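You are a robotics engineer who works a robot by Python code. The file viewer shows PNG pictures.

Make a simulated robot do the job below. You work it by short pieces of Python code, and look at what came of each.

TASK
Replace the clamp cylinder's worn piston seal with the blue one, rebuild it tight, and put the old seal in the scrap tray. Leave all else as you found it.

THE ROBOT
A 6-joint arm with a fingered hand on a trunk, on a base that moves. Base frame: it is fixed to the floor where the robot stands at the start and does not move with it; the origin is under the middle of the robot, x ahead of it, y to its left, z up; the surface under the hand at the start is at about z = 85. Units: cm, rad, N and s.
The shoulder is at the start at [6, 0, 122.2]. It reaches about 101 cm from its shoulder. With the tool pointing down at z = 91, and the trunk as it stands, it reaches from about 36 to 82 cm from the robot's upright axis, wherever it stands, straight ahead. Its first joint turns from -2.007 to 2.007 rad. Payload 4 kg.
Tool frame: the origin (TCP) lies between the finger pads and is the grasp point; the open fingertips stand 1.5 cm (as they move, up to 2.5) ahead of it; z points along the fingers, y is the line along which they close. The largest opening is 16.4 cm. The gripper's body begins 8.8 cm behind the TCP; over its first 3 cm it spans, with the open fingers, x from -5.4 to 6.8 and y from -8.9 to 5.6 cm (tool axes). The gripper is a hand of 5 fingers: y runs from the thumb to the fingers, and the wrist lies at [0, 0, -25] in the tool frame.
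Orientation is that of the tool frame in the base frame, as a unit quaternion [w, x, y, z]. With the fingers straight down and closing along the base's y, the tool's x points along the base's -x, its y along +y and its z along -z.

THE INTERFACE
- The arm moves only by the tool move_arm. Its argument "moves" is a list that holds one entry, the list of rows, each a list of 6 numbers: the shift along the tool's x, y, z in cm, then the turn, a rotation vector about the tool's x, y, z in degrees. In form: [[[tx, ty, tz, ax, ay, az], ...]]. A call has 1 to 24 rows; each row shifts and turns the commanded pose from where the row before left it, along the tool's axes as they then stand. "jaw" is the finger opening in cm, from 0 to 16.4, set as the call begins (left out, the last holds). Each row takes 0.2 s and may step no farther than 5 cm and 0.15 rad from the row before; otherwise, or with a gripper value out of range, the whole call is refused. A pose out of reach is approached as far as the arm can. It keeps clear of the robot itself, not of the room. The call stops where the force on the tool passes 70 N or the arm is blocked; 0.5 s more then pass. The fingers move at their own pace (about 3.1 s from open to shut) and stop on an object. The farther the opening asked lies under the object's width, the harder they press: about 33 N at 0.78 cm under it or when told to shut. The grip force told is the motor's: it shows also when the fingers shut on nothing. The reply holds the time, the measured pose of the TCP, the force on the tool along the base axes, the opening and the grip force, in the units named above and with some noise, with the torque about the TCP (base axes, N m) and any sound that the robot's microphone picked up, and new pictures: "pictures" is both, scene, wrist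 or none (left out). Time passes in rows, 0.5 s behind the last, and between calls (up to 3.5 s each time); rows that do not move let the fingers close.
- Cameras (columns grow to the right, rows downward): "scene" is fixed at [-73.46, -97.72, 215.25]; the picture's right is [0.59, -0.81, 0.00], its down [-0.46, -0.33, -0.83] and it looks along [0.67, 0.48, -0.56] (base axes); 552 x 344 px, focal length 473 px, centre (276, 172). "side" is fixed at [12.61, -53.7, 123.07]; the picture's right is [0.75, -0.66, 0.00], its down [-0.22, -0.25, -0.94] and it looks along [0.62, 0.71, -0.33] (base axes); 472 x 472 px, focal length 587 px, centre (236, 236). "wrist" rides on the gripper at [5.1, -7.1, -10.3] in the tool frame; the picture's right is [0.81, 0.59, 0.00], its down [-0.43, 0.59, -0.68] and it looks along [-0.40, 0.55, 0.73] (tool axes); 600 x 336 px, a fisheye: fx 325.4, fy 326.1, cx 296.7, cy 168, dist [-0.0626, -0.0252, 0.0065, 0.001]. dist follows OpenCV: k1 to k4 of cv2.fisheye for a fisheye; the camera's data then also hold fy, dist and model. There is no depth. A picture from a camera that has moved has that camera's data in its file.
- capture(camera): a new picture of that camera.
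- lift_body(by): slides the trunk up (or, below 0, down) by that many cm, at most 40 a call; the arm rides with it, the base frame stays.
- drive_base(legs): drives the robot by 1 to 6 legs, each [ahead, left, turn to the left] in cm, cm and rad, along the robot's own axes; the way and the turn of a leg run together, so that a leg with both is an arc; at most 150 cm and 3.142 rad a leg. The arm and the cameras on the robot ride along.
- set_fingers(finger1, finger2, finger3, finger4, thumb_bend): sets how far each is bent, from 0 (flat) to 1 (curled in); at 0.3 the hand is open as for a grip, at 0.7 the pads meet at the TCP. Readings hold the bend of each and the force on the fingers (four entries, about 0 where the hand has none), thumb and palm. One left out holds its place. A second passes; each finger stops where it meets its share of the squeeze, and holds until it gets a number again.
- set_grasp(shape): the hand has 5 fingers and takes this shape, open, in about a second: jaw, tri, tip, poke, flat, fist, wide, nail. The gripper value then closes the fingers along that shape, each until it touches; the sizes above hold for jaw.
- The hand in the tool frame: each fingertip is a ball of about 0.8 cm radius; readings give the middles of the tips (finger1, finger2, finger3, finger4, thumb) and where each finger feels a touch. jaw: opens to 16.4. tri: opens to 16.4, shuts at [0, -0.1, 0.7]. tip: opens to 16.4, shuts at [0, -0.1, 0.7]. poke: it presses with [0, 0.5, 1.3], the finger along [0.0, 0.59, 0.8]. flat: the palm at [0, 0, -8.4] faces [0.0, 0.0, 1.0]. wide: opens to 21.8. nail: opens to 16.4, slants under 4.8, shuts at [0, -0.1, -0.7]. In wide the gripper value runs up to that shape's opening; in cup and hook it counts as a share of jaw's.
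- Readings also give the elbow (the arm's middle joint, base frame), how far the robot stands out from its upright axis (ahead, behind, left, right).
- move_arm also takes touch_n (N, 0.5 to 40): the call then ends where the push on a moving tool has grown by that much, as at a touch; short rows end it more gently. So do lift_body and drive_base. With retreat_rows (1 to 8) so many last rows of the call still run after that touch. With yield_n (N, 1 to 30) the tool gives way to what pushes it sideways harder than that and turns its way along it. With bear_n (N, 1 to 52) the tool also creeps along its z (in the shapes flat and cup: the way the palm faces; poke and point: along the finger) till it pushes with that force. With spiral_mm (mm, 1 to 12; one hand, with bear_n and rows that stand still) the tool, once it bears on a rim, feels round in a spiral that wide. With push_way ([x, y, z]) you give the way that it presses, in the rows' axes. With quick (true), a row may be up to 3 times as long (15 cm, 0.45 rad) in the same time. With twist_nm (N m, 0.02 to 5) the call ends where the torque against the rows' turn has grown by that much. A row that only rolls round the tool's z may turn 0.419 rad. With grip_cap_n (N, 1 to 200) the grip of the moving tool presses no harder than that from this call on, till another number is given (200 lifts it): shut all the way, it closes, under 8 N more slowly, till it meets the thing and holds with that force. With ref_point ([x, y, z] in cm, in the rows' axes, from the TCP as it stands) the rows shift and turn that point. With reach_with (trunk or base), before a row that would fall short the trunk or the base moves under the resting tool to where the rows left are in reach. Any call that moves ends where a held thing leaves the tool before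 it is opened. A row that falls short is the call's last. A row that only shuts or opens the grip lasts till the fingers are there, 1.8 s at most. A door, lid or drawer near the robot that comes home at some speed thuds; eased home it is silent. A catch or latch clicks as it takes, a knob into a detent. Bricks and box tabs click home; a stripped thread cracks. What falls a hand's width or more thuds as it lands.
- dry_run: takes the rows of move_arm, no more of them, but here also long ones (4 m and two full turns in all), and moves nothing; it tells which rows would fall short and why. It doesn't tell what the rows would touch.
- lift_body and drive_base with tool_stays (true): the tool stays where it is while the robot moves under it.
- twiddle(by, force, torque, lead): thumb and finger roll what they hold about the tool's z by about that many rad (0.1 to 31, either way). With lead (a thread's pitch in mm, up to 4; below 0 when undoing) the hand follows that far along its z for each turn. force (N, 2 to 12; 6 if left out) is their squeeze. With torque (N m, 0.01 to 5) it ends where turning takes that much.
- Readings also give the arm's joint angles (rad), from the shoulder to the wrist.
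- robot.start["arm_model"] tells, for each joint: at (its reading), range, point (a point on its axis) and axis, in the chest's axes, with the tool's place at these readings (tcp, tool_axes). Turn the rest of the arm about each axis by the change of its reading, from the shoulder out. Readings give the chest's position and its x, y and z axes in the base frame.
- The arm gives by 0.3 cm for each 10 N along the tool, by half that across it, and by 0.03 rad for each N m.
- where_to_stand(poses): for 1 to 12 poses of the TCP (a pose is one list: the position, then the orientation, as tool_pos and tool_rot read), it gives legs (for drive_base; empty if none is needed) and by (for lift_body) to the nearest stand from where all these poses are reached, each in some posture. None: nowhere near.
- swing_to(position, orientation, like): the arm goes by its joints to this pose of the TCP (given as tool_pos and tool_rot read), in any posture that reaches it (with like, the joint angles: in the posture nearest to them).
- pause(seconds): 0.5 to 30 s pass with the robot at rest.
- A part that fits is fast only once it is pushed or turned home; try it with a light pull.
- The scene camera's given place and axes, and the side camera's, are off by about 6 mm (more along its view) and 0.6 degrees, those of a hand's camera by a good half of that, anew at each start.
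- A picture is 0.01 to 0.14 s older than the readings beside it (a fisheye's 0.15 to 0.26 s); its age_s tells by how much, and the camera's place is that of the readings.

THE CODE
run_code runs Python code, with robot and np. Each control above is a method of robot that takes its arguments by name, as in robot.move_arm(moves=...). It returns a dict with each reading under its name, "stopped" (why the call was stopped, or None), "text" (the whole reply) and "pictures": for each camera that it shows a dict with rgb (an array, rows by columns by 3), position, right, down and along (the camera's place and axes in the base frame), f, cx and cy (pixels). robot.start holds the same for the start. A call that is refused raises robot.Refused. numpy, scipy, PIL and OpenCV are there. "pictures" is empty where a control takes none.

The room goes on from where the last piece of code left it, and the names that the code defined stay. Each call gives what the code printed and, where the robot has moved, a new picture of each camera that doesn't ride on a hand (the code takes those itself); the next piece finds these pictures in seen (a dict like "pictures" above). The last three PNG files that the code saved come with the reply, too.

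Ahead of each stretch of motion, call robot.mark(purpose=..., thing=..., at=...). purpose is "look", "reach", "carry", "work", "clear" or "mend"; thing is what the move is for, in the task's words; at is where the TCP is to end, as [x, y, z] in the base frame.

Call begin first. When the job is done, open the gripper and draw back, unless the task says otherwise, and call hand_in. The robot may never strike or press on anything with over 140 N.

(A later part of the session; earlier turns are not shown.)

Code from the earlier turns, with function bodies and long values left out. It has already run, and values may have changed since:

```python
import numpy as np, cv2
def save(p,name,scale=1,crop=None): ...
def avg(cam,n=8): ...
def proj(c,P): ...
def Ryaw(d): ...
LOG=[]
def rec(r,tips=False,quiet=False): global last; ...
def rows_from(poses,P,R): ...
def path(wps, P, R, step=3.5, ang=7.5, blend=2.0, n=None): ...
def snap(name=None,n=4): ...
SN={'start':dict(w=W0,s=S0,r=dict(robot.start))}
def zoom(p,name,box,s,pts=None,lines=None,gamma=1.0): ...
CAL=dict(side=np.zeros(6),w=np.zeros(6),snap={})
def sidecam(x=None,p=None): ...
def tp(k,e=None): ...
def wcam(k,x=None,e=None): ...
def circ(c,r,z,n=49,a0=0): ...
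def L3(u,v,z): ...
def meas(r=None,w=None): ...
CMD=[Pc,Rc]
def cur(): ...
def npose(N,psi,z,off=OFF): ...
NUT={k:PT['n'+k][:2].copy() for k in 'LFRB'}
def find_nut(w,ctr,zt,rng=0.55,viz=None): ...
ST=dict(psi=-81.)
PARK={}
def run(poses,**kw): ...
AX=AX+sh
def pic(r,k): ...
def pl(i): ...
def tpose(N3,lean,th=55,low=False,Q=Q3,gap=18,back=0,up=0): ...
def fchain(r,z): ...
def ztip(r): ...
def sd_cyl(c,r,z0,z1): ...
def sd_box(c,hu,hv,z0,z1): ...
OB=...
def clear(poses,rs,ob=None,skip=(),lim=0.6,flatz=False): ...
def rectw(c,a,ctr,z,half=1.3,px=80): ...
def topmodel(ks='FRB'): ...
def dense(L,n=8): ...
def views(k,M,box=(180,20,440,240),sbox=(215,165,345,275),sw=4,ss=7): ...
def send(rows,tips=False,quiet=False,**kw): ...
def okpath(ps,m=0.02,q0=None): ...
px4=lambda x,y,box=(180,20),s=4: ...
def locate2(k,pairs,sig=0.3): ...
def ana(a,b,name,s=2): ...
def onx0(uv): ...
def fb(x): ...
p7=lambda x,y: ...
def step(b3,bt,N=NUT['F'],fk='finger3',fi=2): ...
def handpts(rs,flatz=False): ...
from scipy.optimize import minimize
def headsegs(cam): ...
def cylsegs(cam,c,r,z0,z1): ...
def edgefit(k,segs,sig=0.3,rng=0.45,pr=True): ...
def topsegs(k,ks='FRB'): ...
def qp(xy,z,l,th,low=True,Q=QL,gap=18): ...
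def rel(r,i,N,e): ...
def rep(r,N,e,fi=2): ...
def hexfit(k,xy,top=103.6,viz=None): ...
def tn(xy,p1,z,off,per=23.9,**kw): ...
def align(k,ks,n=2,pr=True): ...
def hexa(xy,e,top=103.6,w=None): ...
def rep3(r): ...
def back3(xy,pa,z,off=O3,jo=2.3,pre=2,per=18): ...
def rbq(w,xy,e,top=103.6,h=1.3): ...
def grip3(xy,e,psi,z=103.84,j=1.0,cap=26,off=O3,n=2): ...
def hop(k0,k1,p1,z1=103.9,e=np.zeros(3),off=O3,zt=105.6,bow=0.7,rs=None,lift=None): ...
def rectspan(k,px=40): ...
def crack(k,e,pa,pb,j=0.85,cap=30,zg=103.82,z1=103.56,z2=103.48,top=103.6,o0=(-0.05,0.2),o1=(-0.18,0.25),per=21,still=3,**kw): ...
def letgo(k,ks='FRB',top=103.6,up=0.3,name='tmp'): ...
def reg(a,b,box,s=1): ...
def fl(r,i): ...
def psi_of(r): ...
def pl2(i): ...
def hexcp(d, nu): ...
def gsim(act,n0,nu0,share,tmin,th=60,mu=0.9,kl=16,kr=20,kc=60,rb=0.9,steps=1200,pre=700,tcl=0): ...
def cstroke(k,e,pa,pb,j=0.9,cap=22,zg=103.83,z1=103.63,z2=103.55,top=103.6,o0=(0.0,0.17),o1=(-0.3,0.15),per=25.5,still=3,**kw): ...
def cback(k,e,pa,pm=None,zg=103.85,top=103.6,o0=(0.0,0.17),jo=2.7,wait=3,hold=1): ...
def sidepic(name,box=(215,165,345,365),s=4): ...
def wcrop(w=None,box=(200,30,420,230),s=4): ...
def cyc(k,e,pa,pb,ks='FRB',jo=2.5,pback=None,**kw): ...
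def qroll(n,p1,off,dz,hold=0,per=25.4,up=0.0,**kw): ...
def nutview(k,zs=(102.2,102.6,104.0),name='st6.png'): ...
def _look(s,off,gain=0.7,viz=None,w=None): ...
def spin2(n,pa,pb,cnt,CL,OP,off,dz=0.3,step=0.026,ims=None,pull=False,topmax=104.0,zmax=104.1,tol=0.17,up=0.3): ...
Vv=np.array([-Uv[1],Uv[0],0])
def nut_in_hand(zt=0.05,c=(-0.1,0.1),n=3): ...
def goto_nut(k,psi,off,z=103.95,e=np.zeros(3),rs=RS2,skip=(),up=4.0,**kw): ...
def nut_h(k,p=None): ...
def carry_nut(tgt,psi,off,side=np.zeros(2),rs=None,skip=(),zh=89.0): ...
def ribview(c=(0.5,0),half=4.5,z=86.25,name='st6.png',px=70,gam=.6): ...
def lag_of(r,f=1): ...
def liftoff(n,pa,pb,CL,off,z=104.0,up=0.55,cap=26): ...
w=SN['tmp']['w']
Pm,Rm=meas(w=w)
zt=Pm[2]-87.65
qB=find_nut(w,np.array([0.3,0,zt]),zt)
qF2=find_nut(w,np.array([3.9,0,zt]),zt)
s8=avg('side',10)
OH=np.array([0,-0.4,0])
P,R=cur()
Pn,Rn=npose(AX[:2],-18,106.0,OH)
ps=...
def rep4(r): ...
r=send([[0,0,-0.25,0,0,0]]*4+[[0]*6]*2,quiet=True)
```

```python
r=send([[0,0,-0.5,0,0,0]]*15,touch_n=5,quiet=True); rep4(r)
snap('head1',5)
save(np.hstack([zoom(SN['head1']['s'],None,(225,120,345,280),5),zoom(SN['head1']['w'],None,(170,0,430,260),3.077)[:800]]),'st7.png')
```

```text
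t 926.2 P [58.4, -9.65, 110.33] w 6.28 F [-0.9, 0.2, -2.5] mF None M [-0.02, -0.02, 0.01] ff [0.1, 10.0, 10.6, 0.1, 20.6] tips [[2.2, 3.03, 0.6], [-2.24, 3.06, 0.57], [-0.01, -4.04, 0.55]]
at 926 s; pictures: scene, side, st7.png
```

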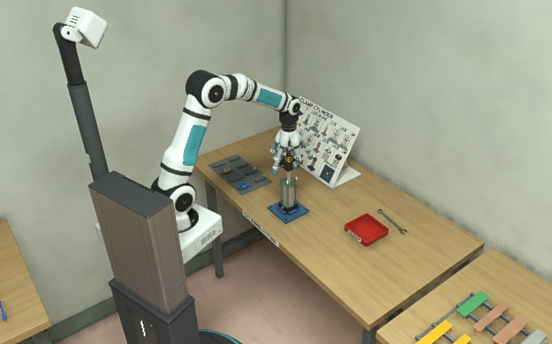

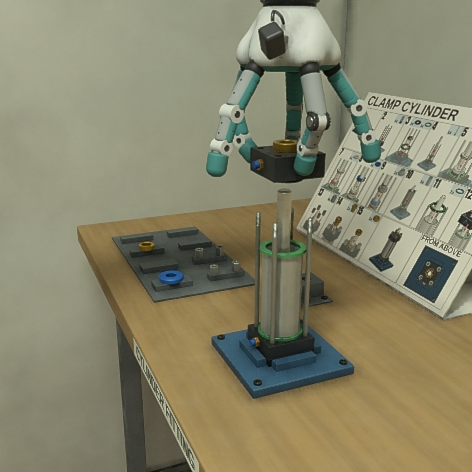

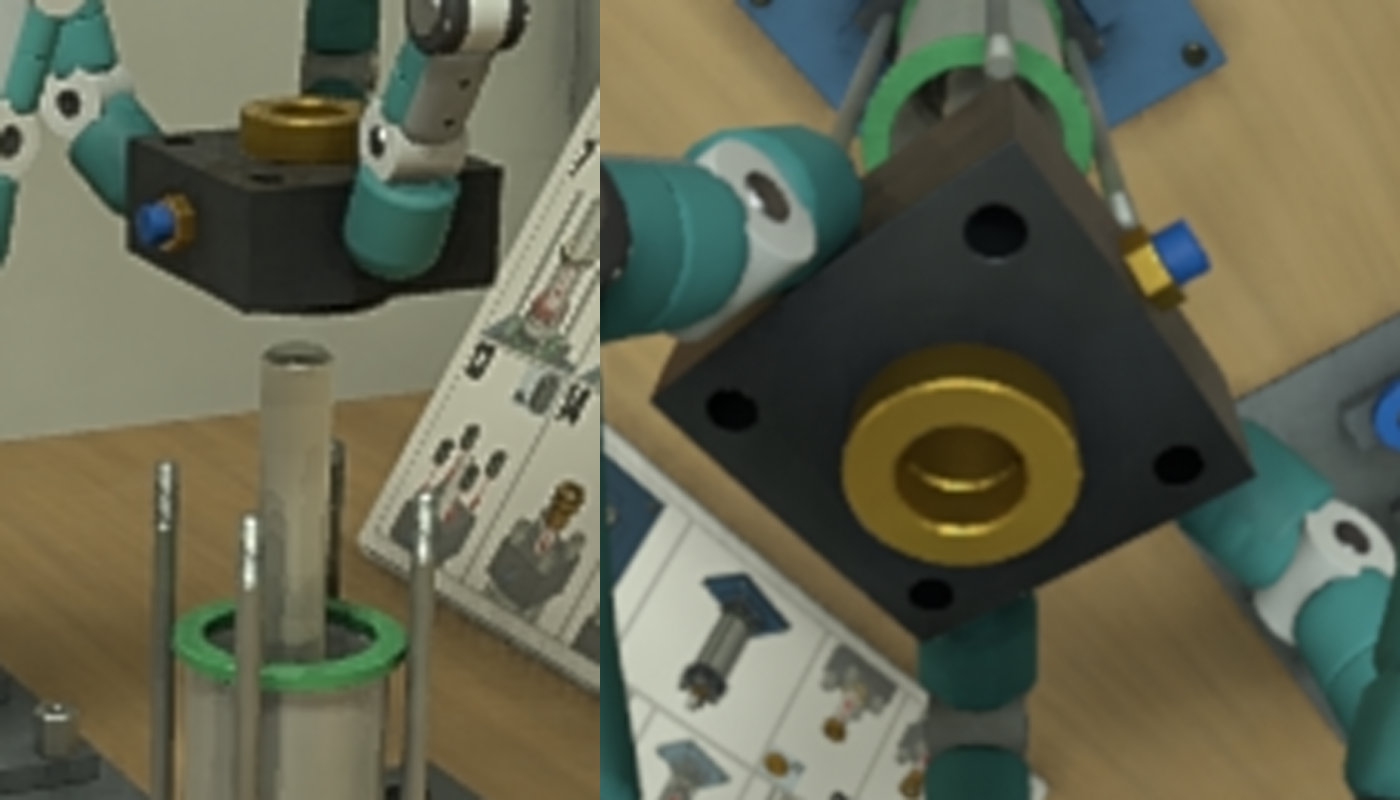

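```python
HP=L3(-2,-15,0)[:2]; P,R=cur(); Pn,Rn=npose(HP,-18,88.7,OH)
robot.mark(purpose='carry',thing='head',at=[float(Pn[0]),float(Pn[1]),87.9])
ps=path([(P-8.0*Vv+[0,0,0.3],None),(Pn+[0,0,9],None),(Pn,Rn)],P,R,step=2.6,ang=8,blend=3.0)
clear(ps,[9,4,4,9,4],skip=('nL','nR','nF','nB','head','gland','port'))
r=run(ps,quiet=True); rep4(r)
r=send([[0,0,0.17,0,0,0]]*8,touch_n=2.0,quiet=True); rep4(r); print(CMD[0])
save(zoom(avg('side',3),None,(230,250,430,450),4),'st7.png')
```

```text
{}
t 930.2 P [51.83, -23.16, 88.88] w 6.29 F [-0.1, -0.4, -2.3] mF None M [0.03, 0.07, 0.01] ff [0.1, 10.2, 10.4, 0.0, 20.7] tips [[2.3, 2.98, 0.56], [-2.24, 3.06, 0.57], [-0.01, -4.04, 0.55]]  
t 932.2 P [51.87, -23.17, 87.74] w 6.28 F [-0.2, -0.4, -3.0] mF None M [0.04, 0.01, -0.03] ff [0.0, 9.9, 11.1, 0.0, 21.0] tips [[2.3, 2.98, 0.56], [-2.24, 3.06, 0.57], [-0.03, -4.04, 0.75]] stopped in row 8: the force on the tool changed by as much as was asked; the commanded pose now lies on the row's line, as far along as the tool got 
[ 51.79 -23.11  87.81]
at 932 s; pictures: scene, side, st7.png
```

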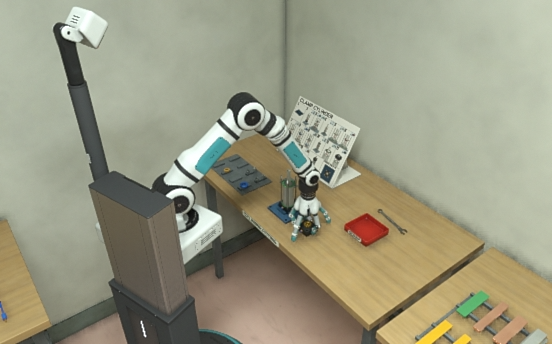

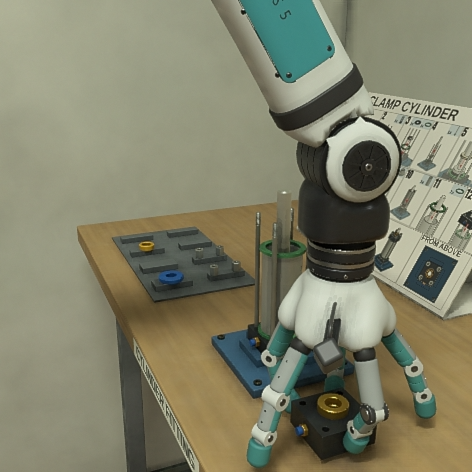

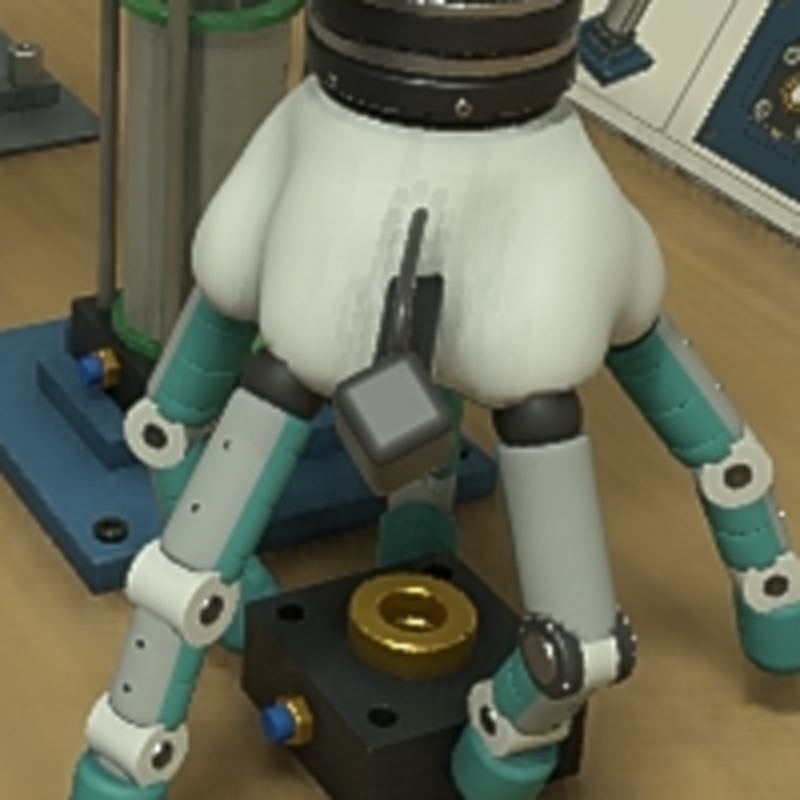

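```python
def settle(thr,step=0.15,nmax=6):
    for i in range(nmax):
        r=send([[0,0,step,0,0,0]],quiet=True); print('  z %.2f'%CMD[0][2],r['force'],r['stopped'] or '')
        if r['force'][2]>thr or r['stopped']: return r
    return None
r=settle(-1.0)
if r:
    snap('head2',3); PARK['head']=dict(P=CMD[0].copy(),psi=-18)
    robot.mark(purpose='clear',thing='head',at=[float(CMD[0][0]),float(CMD[0][1]),95.0])
    r=send([[0]*6]*3,jaw=8.2,quiet=True); rep4(r); snap('head3',3)
    save(np.hstack([zoom(SN[k]['w'],None,(170,0,430,260),2) for k in('head0','head2','head3')]),'st7.png')
```

```text
z 87.66 [0.0, 2.0, 1.5] 
t 934.7 P [51.85, -23.2, 87.83] w 8.13 F [0.3, -0.4, -0.4] mF [-0.1, 0.07, 0.92] M [-0.02, 0.01, 0.0] ff [0.0, 0.0, 0.0, 0.0, 0.1] tips [[2.97, 3.89, 0.76], [-2.92, 3.85, 0.69], [-0.07, -4.88, 0.71]]
at 935 s; pictures: scene, side, st7.png
```

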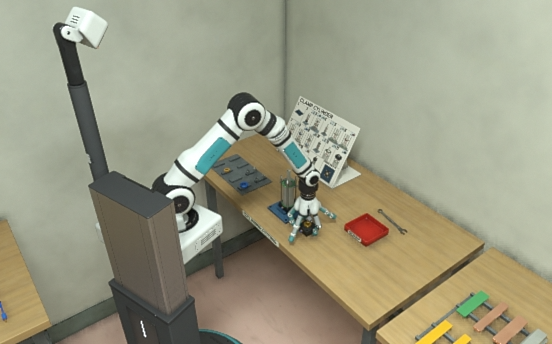

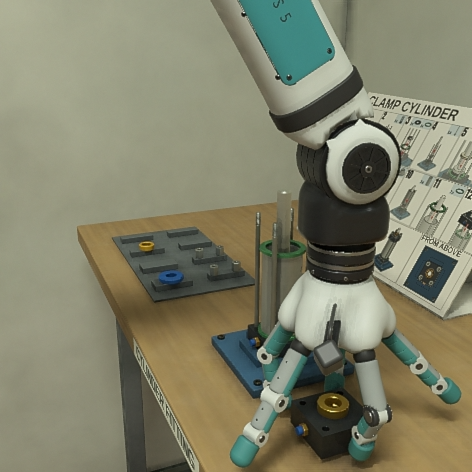

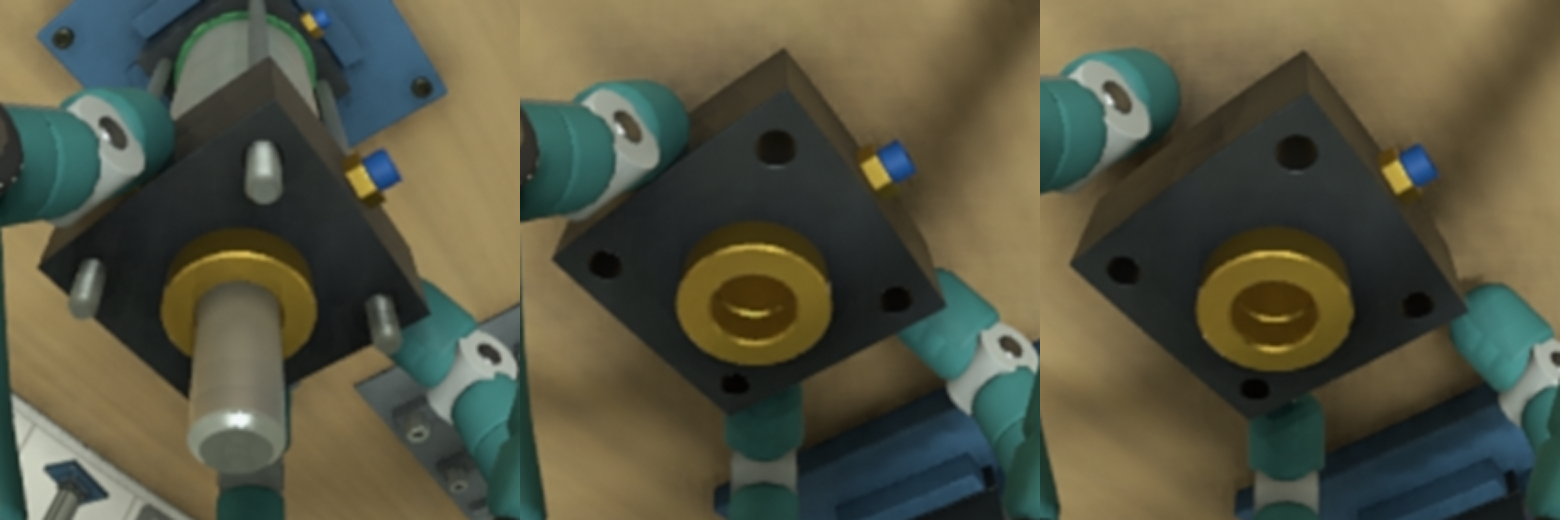

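```python
TR=[np.array(NUT[k]) for k in 'LFRB']
OB2={'rod':sd_cyl(AX[:2],0.8,89,106.3),'tube':sd_cyl(AX[:2],2.28,88.9,99.4),'ring':sd_cyl(AX[:2],2.62,99.35,99.7),'table':OB['table'],'head':sd_box(HP,3.0,3.0,85.2,89.4)}
for k in 'LFRB': OB2['t'+k]=sd_cyl(np.array(NUT[k]),0.27,88.9,103.5)
OT=np.array([-0.52,0.17,0]); P,R=cur(); Pn,Rn=npose(AX[:2],-81,105.6,OT)
robot.mark(purpose='reach',thing='tube',at=[float(Pn[0]),float(Pn[1]),98.75])
ps=path([(P+[0,0,5],None),(P+[0,0,18],Ryaw(-35)),(np.r_[P[:2]+0.5*(Pn-P)[:2],110.0],Ryaw(-62)),(Pn+[0,0,3.2],Rn),(Pn,Rn)],P,R,step=3.2,ang=8,blend=2.5)
clear(ps,[11.5,4.8,4.8,11.5,4.8],ob=OB2,flatz=True); clear([npose(AX[:2],-81,z,OT) for z in np.arange(105.6,98.7,-0.5)]+[npose(AX[:2],-81,98.75,OT)],[11.5,4.1,4.1,11.5,4.1],ob=OB2,flatz=True)
clear([npose(AX[:2],-81,98.75,OT)],[9,2.67,3.31,9,2.67],ob=OB2,flatz=True)
r=run(ps[:3],quiet=True) if False else None
r=run(ps+[ps[-1]],quiet=True); ST['psi']=-81.
snap('tube0',5)
M=[circ(AX[:2],2.62,99.7),circ(AX[:2],1.95,99.7),circ(AX[:2],0.8,106.3)]+[circ(t,0.27,103.5) for t in TR]+[circ(AX[:2],2.62,89.25)]
save(np.hstack([zoom(SN['tube0']['w'],None,(170,0,430,240),3,lines=[proj(wcam('tube0'),m) for m in M]),zoom(SN['tube0']['s'],None,(240,180,330,360),4,lines=[proj(sidecam(),m) for m in M])]),'st7.png')
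```

```text
{'head': (0.55, '3.3', 0)}
{'ring': (0.4, '3.3', 11)}
{'tube': (-0.05, '2.3', 0), 'ring': (0.32, '3.2', 0), 'tF': (0.29, 'T.3', 0), 'tB': (0.32, '2.3', 0)}
at 938 s; pictures: scene, side, st7.png
```

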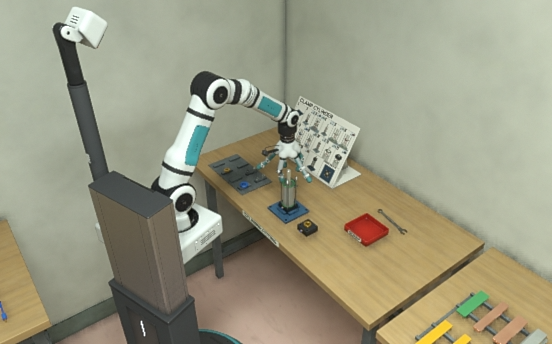

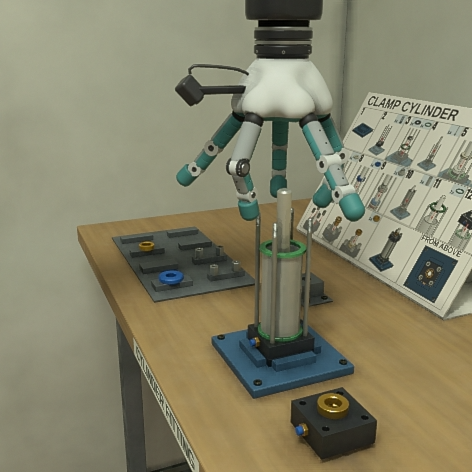

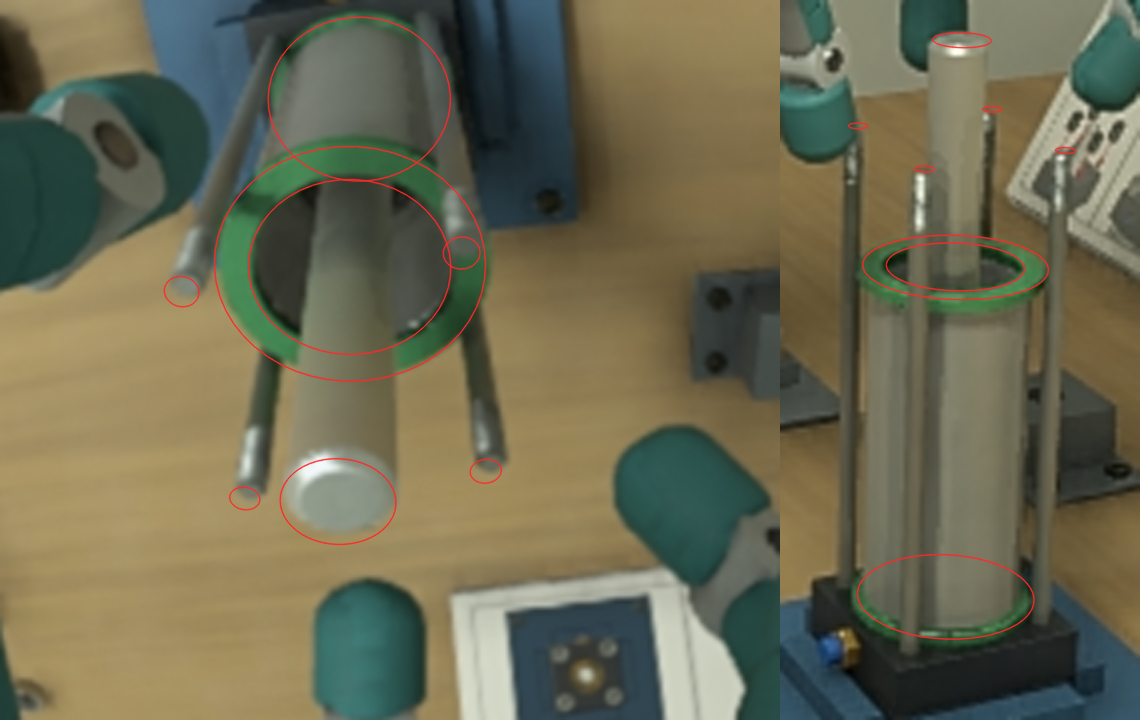

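```python
def csegs(c,r,z,a0=0,a1=360,n=24):
    t=np.radians(np.linspace(a0,a1,n+1)); Pp=np.c_[c[0]+r*np.cos(t),c[1]+r*np.sin(t),np.full(n+1,z)]; return [(Pp[i],Pp[i+1]) for i in range(n)]
def tiesegs(k,z0=99.8,z1=103.2,ks='LFRB'):
    o=wcam(k)['position']; S=[]
    for n in ks: S+=cylsegs(o,NUT[n],.27,z0,z1)
    return S
def tubesegs(k):
    o=wcam(k)['position']; return tiesegs(k)+cylsegs(o,AX,.8,100.5,106)+csegs(AX,1.95,99.7)+csegs(AX,2.62,99.65)
e=edgefit('tube0',tubesegs('tube0'))
P,R=cur(); xy=AX[:2]-e[:2]
ps=[npose(xy,-81,z-e[2],OT) for z in (104.8,103.4,102.0,100.7,99.5,98.8)]
r=send(rows_from(ps,P,R)+[[0]*6],jaw=6.7,quiet=True); rep4(r)
snap('tube1',3); e2=edgefit('tube1',tubesegs('tube1'))
save(np.hstack([zoom(SN['tube1']['w'],None,(170,0,450,300),2.4,lines=[proj(wcam('tube1'),m) for m in M]),zoom(SN['tube1']['s'],None,(230,180,340,360),4)]),'st7.png')
```

```text
edgefit tube0 shift [ 0.06 -0.13  0.6 ] score 0.58 vs CMD [0.06 0.04 0.51]
t 939.9 P [57.89, -9.42, 98.14] w 6.72 F [1.3, 0.2, 0.0] mF None M [-0.01, -0.01, -0.04] ff [0.0, 0.0, 0.0, 0.0, 0.0] tips [[2.45, 3.28, 0.65], [-2.4, 3.29, 0.68], [-0.06, -4.17, 0.66]]  
edgefit tube1 shift [ 0.03 -0.09  0.28] score 0.62 vs CMD [ 0.12 -0.07  0.15]
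at 940 s; pictures: scene, side, st7.png
```

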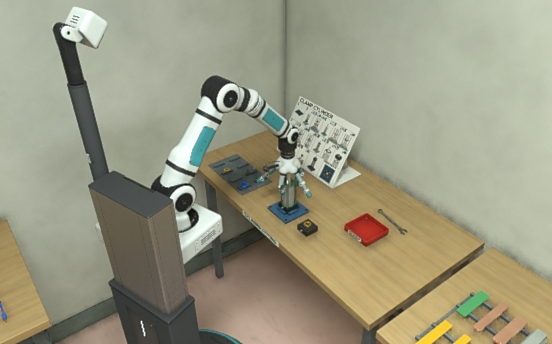

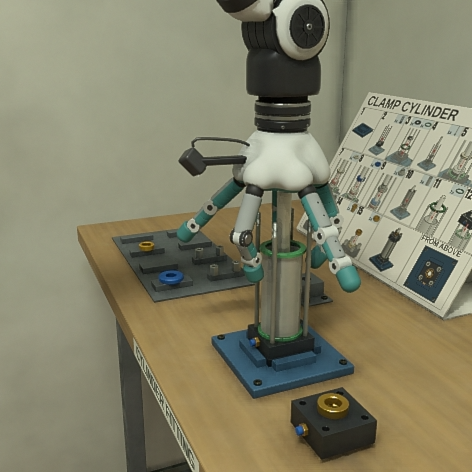

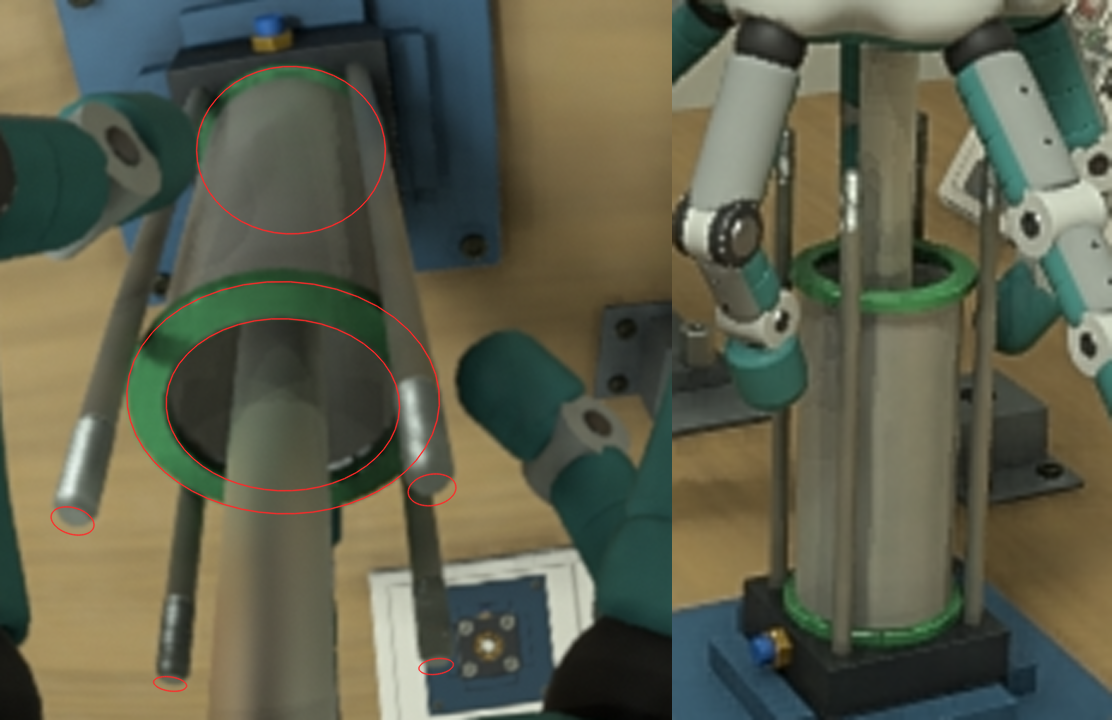

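```python
P,R=cur(); d=R.T@np.array([-0.06,0.11,0.3])
r=send([[*d,0,0,0]]+[[0]*6]*5,jaw=3.2,grip_cap_n=16,quiet=True); rep4(r)
snap('tube2',3); TUBEG=dict(P=CMD[0].copy())
robot.mark(purpose='carry',thing='tube',at=[float(CMD[0][0]),float(CMD[0][1]),117.0])
if min(r['finger forces'][i] for i in(1,2,4))>3:
    r=send([[0,0,-0.25,0,0,0]]*4+[[0]*6]*2,quiet=True); rep4(r)
snap('tube3',4)
save(np.hstack([zoom(SN['tube2']['w'],None,(170,0,450,300),2.4),zoom(SN['tube2']['s'],None,(230,180,340,360),4),zoom(SN['tube3']['s'],None,(230,180,340,360),4)]),'st7.png')
```

```text
t 941.6 P [57.96, -9.28, 98.56] w 4.75 F [0.1, -0.4, 0.1] mF [0.53, -0.67, 0.33] M [-0.03, 0.0, -0.01] ff [0.1, 6.1, 8.4, 0.0, 11.5] tips [[1.55, 2.11, 0.5], [-1.71, 2.53, 0.65], [0.05, -2.9, 0.55]]  
t 942.9 P [57.98, -9.28, 99.47] w 4.74 F [-0.9, -0.3, -1.5] mF [0.68, -0.35, -1.35] M [-0.01, -0.04, -0.01] ff [0.0, 6.0, 8.4, 0.0, 11.6] tips [[1.55, 2.11, 0.5], [-1.81, 2.4, 0.62], [0.05, -2.9, 0.55]]
at 943 s; pictures: scene, side, st7.png
```

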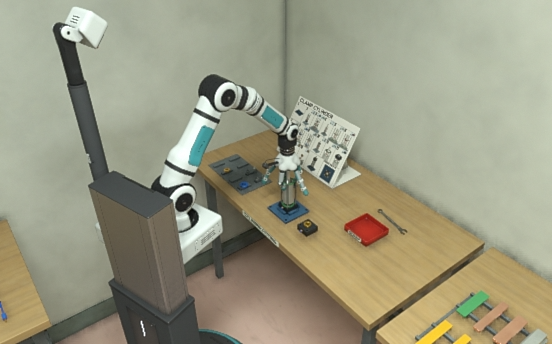

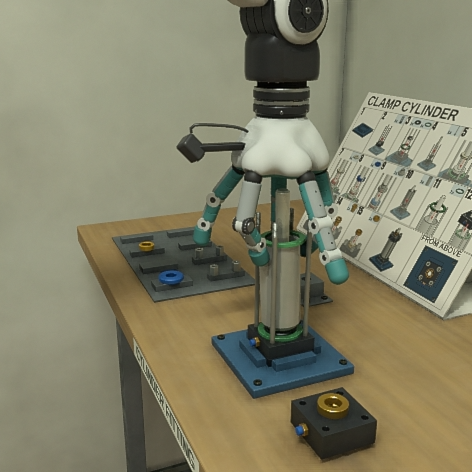

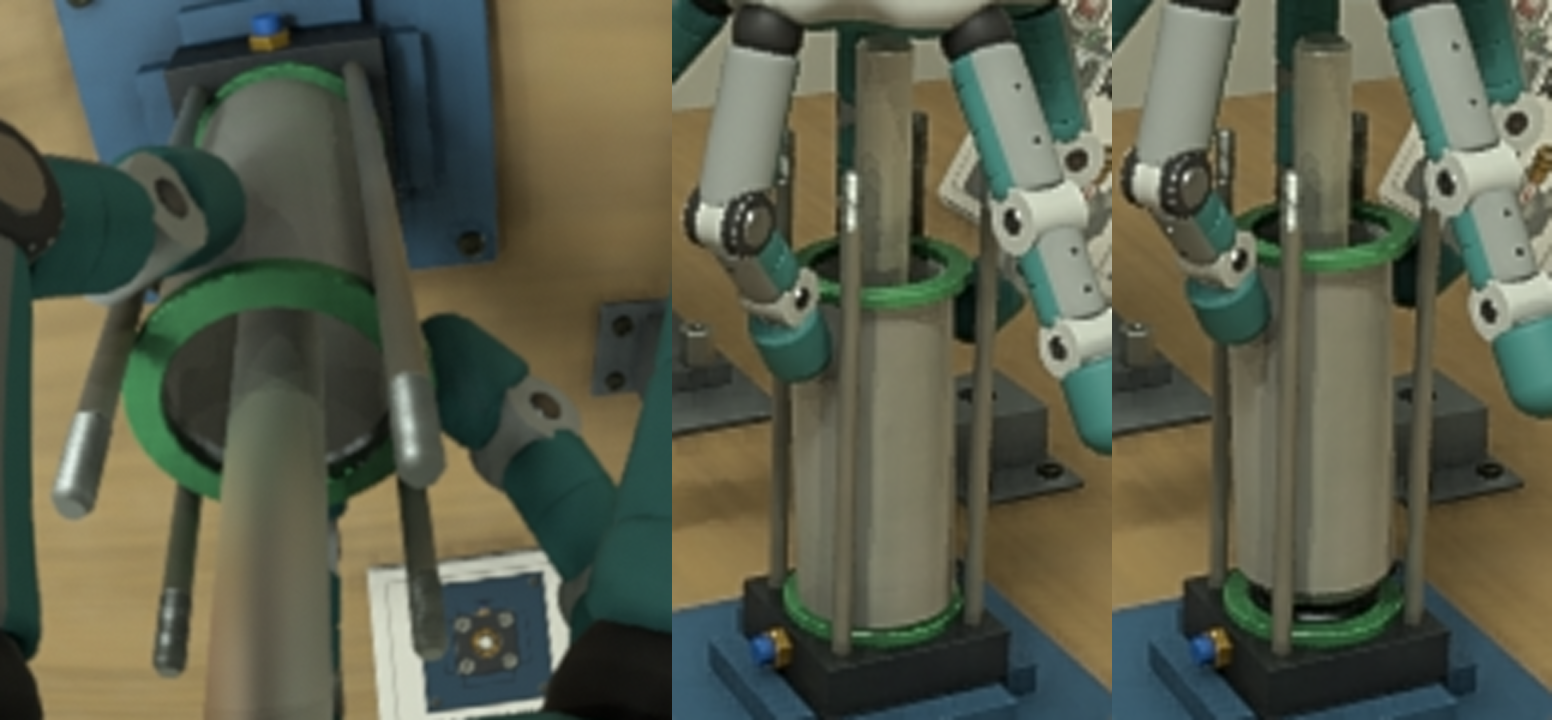

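```python
r=send([[0,0,-0.5,0,0,0]]*13,touch_n=3,quiet=True); rep4(r)
snap('tube4',5)
save(np.hstack([zoom(SN['tube4']['w'],None,(170,0,450,300),2.4),zoom(SN['tube4']['s'],None,(230,140,340,360),3.273)[:720],zoom(SN['tube4']['s'],None,(250,280,310,352),10)]),'st7.png')
```

```text
t 946.0 P [57.81, -9.21, 106.12] w 4.66 F [-0.6, -0.3, -1.5] mF None M [-0.01, 0.01, 0.01] ff [0.0, 6.7, 7.9, 0.1, 12.3] tips [[1.44, 2.15, 0.48], [-1.81, 2.4, 0.62], [0.05, -2.9, 0.55]]
at 946 s; pictures: scene, side, st7.png
```

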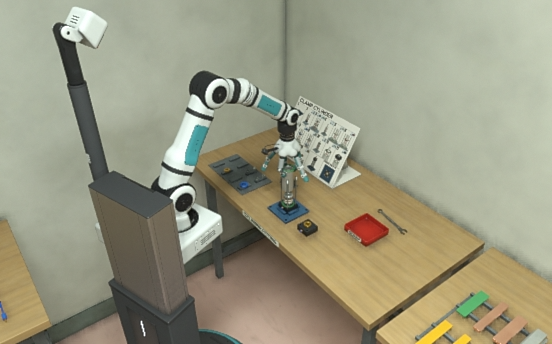

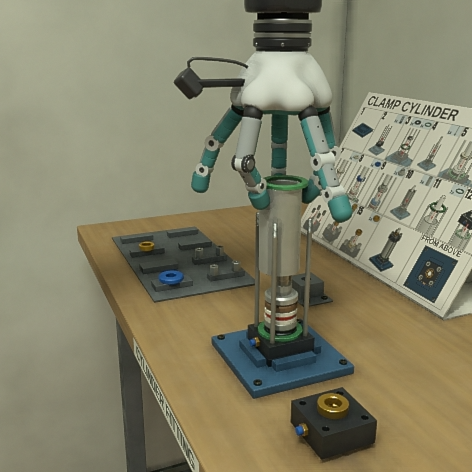

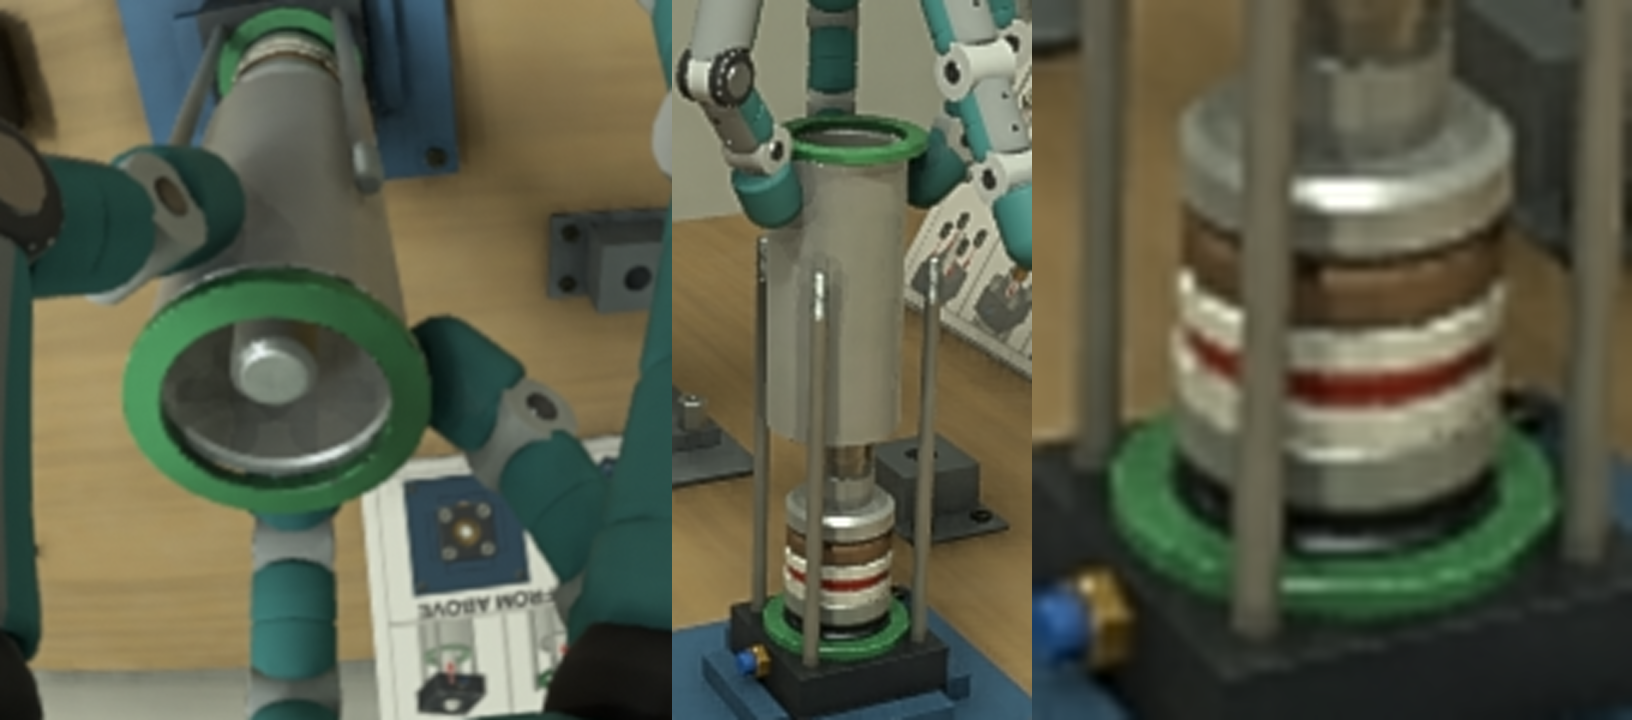

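```python
TP=L3(-2,-27,0)[:2]; P,R=cur(); Pn,Rn=npose(TP,-81,95.3,OT)
robot.mark(purpose='carry',thing='tube',at=[float(Pn[0]),float(Pn[1]),94.5])
ps=[(P+[0,0,1.3*(i+1)],R) for i in range(8)]; P1=ps[-1][0]
ps+=path([(P1+[0,0,1.6],None),(P1+[0,0,1.6]-9*Vv,None),(Pn+[0,0,8],None),(Pn,Rn)],P1,R,step=2.2,ang=8,blend=1.0)
print(len(ps),[p[0].round(1).tolist() for p in ps[7:13]])
r=run(ps,quiet=True); rep4(r)
r=send([[0,0,0.3,0,0,0],[0,0,0.25,0,0,0]],quiet=True); print(CMD[0][2],r['force'])
if r['force'][2]<-0.4: r=settle(-0.4)
snap('tube5',3)
save(np.hstack([zoom(SN['tube5']['w'],None,(170,0,450,300),2.4),zoom(avg('scene',3),None,(280,170,360,260),8)]),'st7.png')
```

```text
29 [[57.8, -9.3, 116.5], [57.8, -9.3, 117.5], [57.3, -10.7, 118.1], [56.7, -12.7, 118.1], [56.0, -14.7, 118.1], [55.4, -16.7, 118.1]]
t 953.5 P [48.0, -34.48, 95.19] w 4.58 F [0.1, -0.9, -0.6] mF None M [-0.05, -0.01, -0.03] ff [0.0, 5.9, 7.8, 0.0, 11.4] tips [[1.54, 2.11, 0.5], [-1.84, 2.31, 0.57], [0.01, -2.99, 0.65]]  
94.74999999999999 [0.4, 0.0, -0.6]
  z 94.60 [-0.2, 0.0, -1.5] 
  z 94.45 [-0.6, -0.2, -1.7] 
  z 94.30 [-0.6, 0.5, -0.4] 
  z 94.15 [0.3, -0.3, 1.6]
at 957 s; pictures: scene, side, st7.png
```

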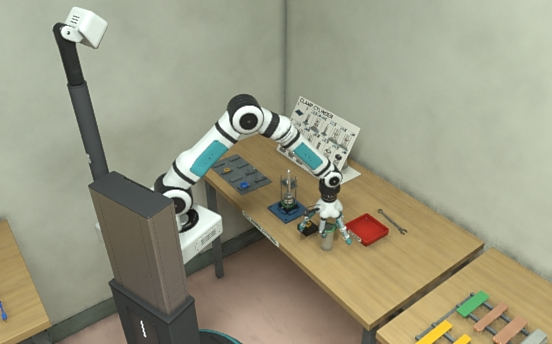

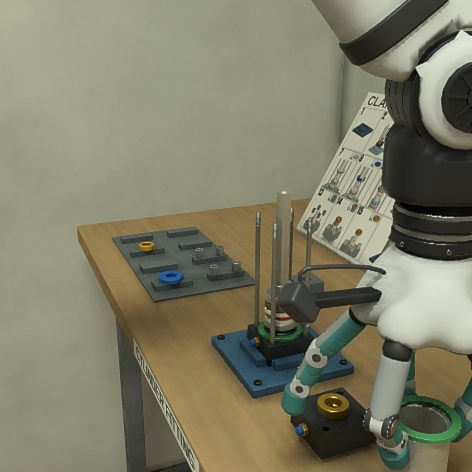

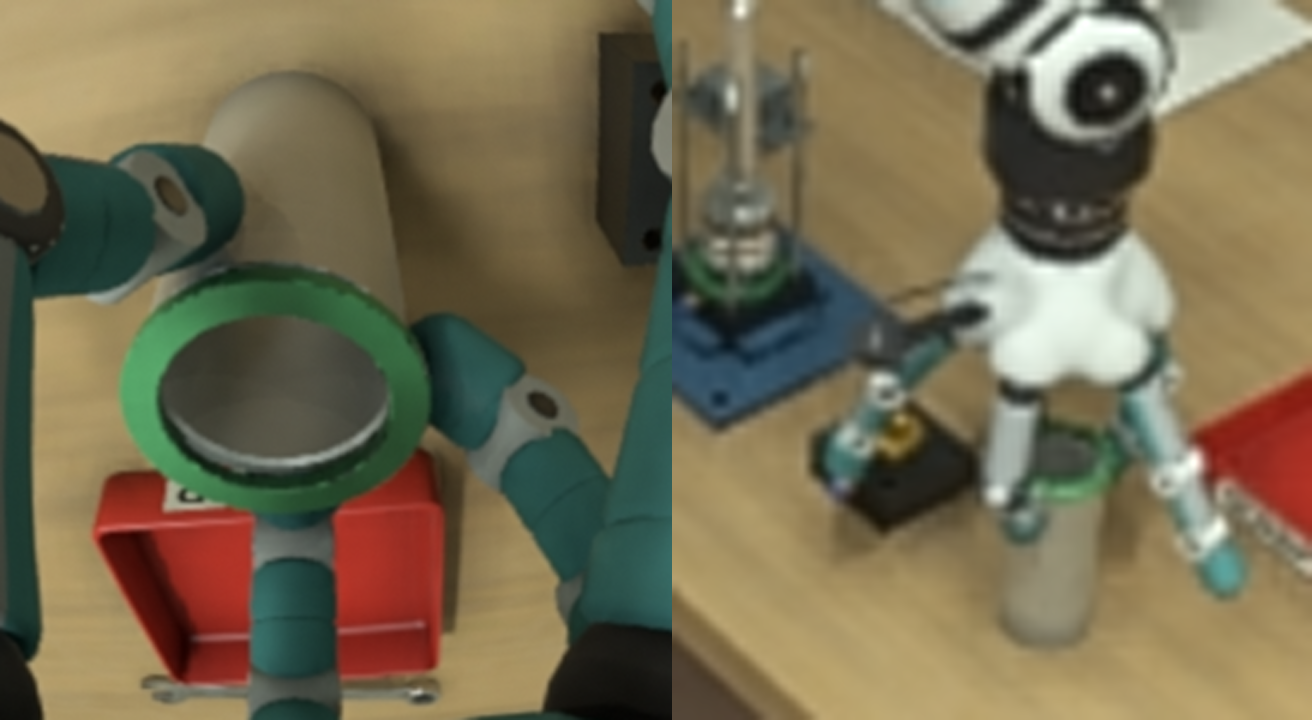

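```python
PARK['tube']=dict(P=CMD[0].copy(),psi=-81)
robot.mark(purpose='clear',thing='tube',at=[float(CMD[0][0]),float(CMD[0][1]),100.0])
r=send([[0]*6]*4,jaw=7.2,quiet=True); rep4(r); snap('tube6',5)
save(np.hstack([zoom(SN['tube1']['w'],None,(200,0,400,240),3),zoom(SN['tube6']['w'],None,(200,0,400,240),3),zoom(SN['tube6']['s'],None,(392,382,472,472),8)]),'st7.png')
```

```text
t 959.5 P [47.92, -34.3, 94.34] w 7.04 F [0.6, -0.4, -0.7] mF [-0.01, 0.08, -0.08] M [0.01, 0.06, 0.0] ff [0.0, 0.0, 0.2, 0.0, 0.0] tips [[2.54, 3.5, 0.6], [-2.59, 3.57, 0.7], [-0.06, -4.42, 0.74]]
at 960 s; pictures: scene, side, st7.png
```

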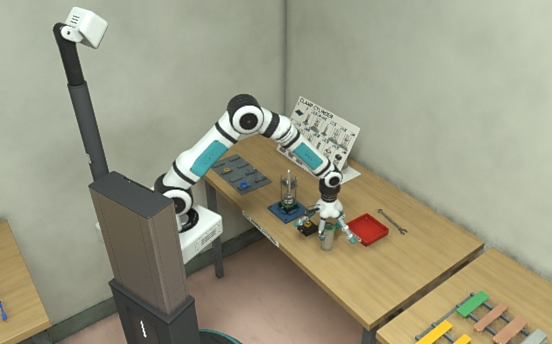

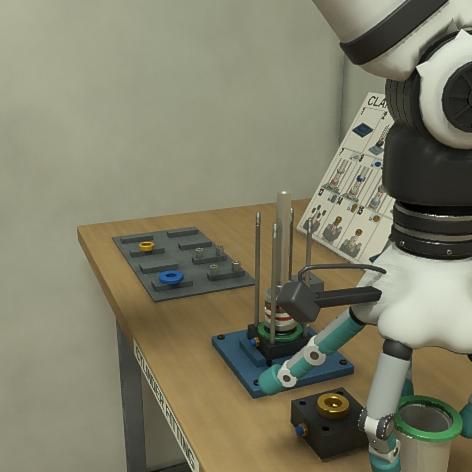

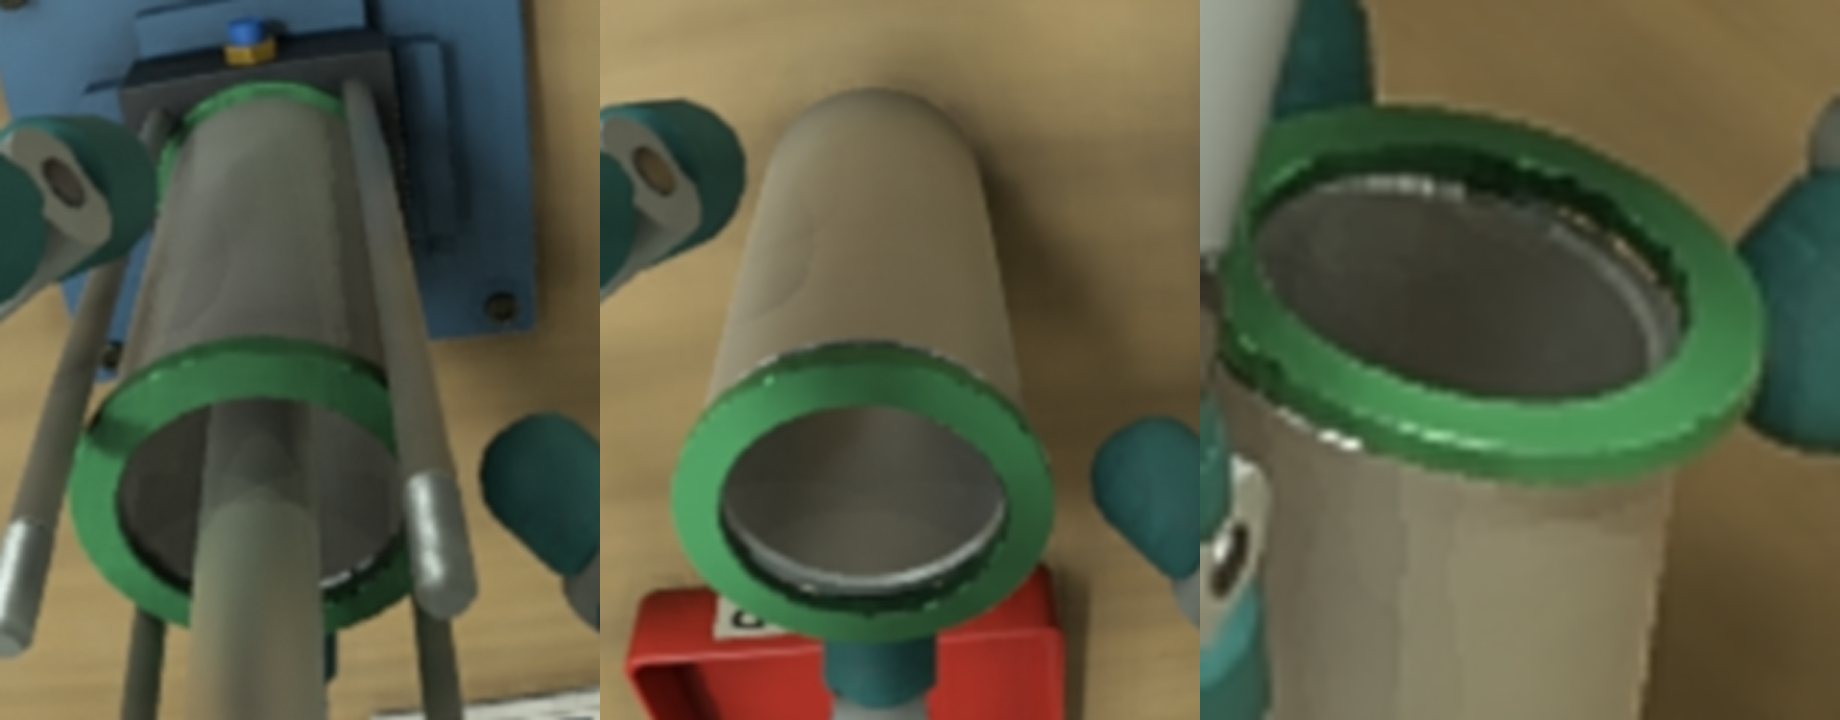

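```python
OB2={'rod':sd_cyl(AX[:2],0.8,89,106.3),'table':OB['table'],'head':sd_box(HP,3.0,3.0,85.2,89.4),'tube':sd_cyl(TP,2.9,85.2,95.8)}
for k in 'LFRB': OB2['t'+k]=sd_cyl(np.array(NUT[k]),0.27,88.9,103.5)
O0=np.array([0,0.05,0]); P,R=cur(); Pn,Rn=npose(AX[:2],-100,109.0,O0)
robot.mark(purpose='reach',thing='piston rod',at=[float(Pn[0]),float(Pn[1]),105.7])
ps=path([(P+[0,0,5],None),(np.r_[P[:2]+0.35*(Pn-P)[:2],109.5],Ryaw(-92)),(np.r_[P[:2]+0.8*(Pn-P)[:2],110.5],Rn),(Pn,Rn)],P,R,step=3.2,ang=8,blend=2.5)
clear(ps,[11.5,4.4,4.4,11.5,4.4],ob=OB2,flatz=True)
r=run(ps[:3],quiet=True); r=run(ps[3:]+[ps[-1]],jaw=3.6,quiet=True); ST['psi']=-100.
def edgexy(k,segs,pr=True):
    c=wcam(k,e=np.zeros(6)); a=SN[k]['w']['f32']; g=cv2.GaussianBlur(np.sqrt(np.maximum(a,1)),(0,0),0.9)
    gx=cv2.Sobel(g,cv2.CV_32F,1,0)/8; gy=cv2.Sobel(g,cv2.CV_32F,0,1)/8
    teal=((a[...,1]-a[...,0])>18)&((a[...,2]-a[...,0])>12)&(a[...,2]<a[...,1]*1.15)
    ok=1-cv2.GaussianBlur(cv2.dilate(teal.astype(np.uint8),np.ones((7,7),np.uint8)).astype(np.float32),(0,0),1)
    Pp=[];Dd=[]
    for p,q in segs:
        n=max(2,int(np.linalg.norm(q-p)/0.15)); t=(np.arange(n)+.5)/n; Pp.append(p+np.outer(t,q-p)); Dd.append(np.tile((q-p)/np.linalg.norm(q-p),(n,1)))
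    Pp=np.vstack(Pp);Dd=np.vstack(Dd); u0=proj(c,Pp); T=proj(c,Pp+0.05*Dd)-u0; T/=np.linalg.norm(T,axis=1)[:,None]; Nn=np.c_[-T[:,1],T[:,0]]
    J=np.stack([(proj(c,Pp-0.1*e)-u0)/0.1 for e in np.eye(3)[:2]],2)
    sm=lambda I,u:cv2.remap(I,(u[:,0]-.5).astype(np.float32)[None],(u[:,1]-.5).astype(np.float32)[None],cv2.INTER_LINEAR)[0]
    w=sm(ok,u0)
    def sc(t):
        u=u0+J@t; e=np.linalg.norm(sm(gx,u)*Nn[:,:1]+sm(gy,u)*Nn[:,1:],axis=1); return -(w*np.tanh(e/1.2)).sum()+(t@t)/0.4**2*0.5
    Gd=np.arange(-.8,.81,0.04); b=min((sc(np.array([x,y])),x,y) for x in Gd for y in Gd)
    s=minimize(sc,np.array(b[1:]),method='Nelder-Mead',options=dict(xatol=.003,fatol=.01,initial_simplex=np.array(b[1:])+np.vstack([np.zeros(2),0.03*np.eye(2)])))
    CAL['snap'][k]=np.r_[s.x,0,0,0,0]; Pk=tp(k)[0]
    if pr: print('edgexy',k,'shift',s.x.round(2),'score %.2f'%(-s.fun/w.sum()),'vs CMD',(Pk-CMD[0]).round(2))
    return Pk-CMD[0]
snap('rod0',5); o_=wcam('rod0')['position']
e=edgexy('rod0',tiesegs('rod0',97,103.1)+cylsegs(o_,AX,.8,98,106))
M=[circ(AX[:2],0.8,106.2)]+[circ(t,0.27,103.3) for t in TR]+[circ(AX[:2],1.95,94.0),circ(AX[:2],1.0,95.2)]
sC=avg('side',12); SN['stack']=dict(s=sC)
save(np.hstack([zoom(SN['rod0']['w'],None,(200,0,400,240),3,lines=[proj(wcam('rod0'),m) for m in M]),zoom(sC,None,(250,275,330,347),10,lines=[proj(sidecam(),circ(AX[:2]+[-0.08,0.08],1.97,z)) for z in (90,92,94)])]),'st7.png')
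```

```text
{'tube': (0.42, '3.3', 0)}
edgexy rod0 shift [-0.02 -0.03] score 0.50 vs CMD [ 0.17  0.08 -0.13]
at 964 s; pictures: scene, side, st7.png
```

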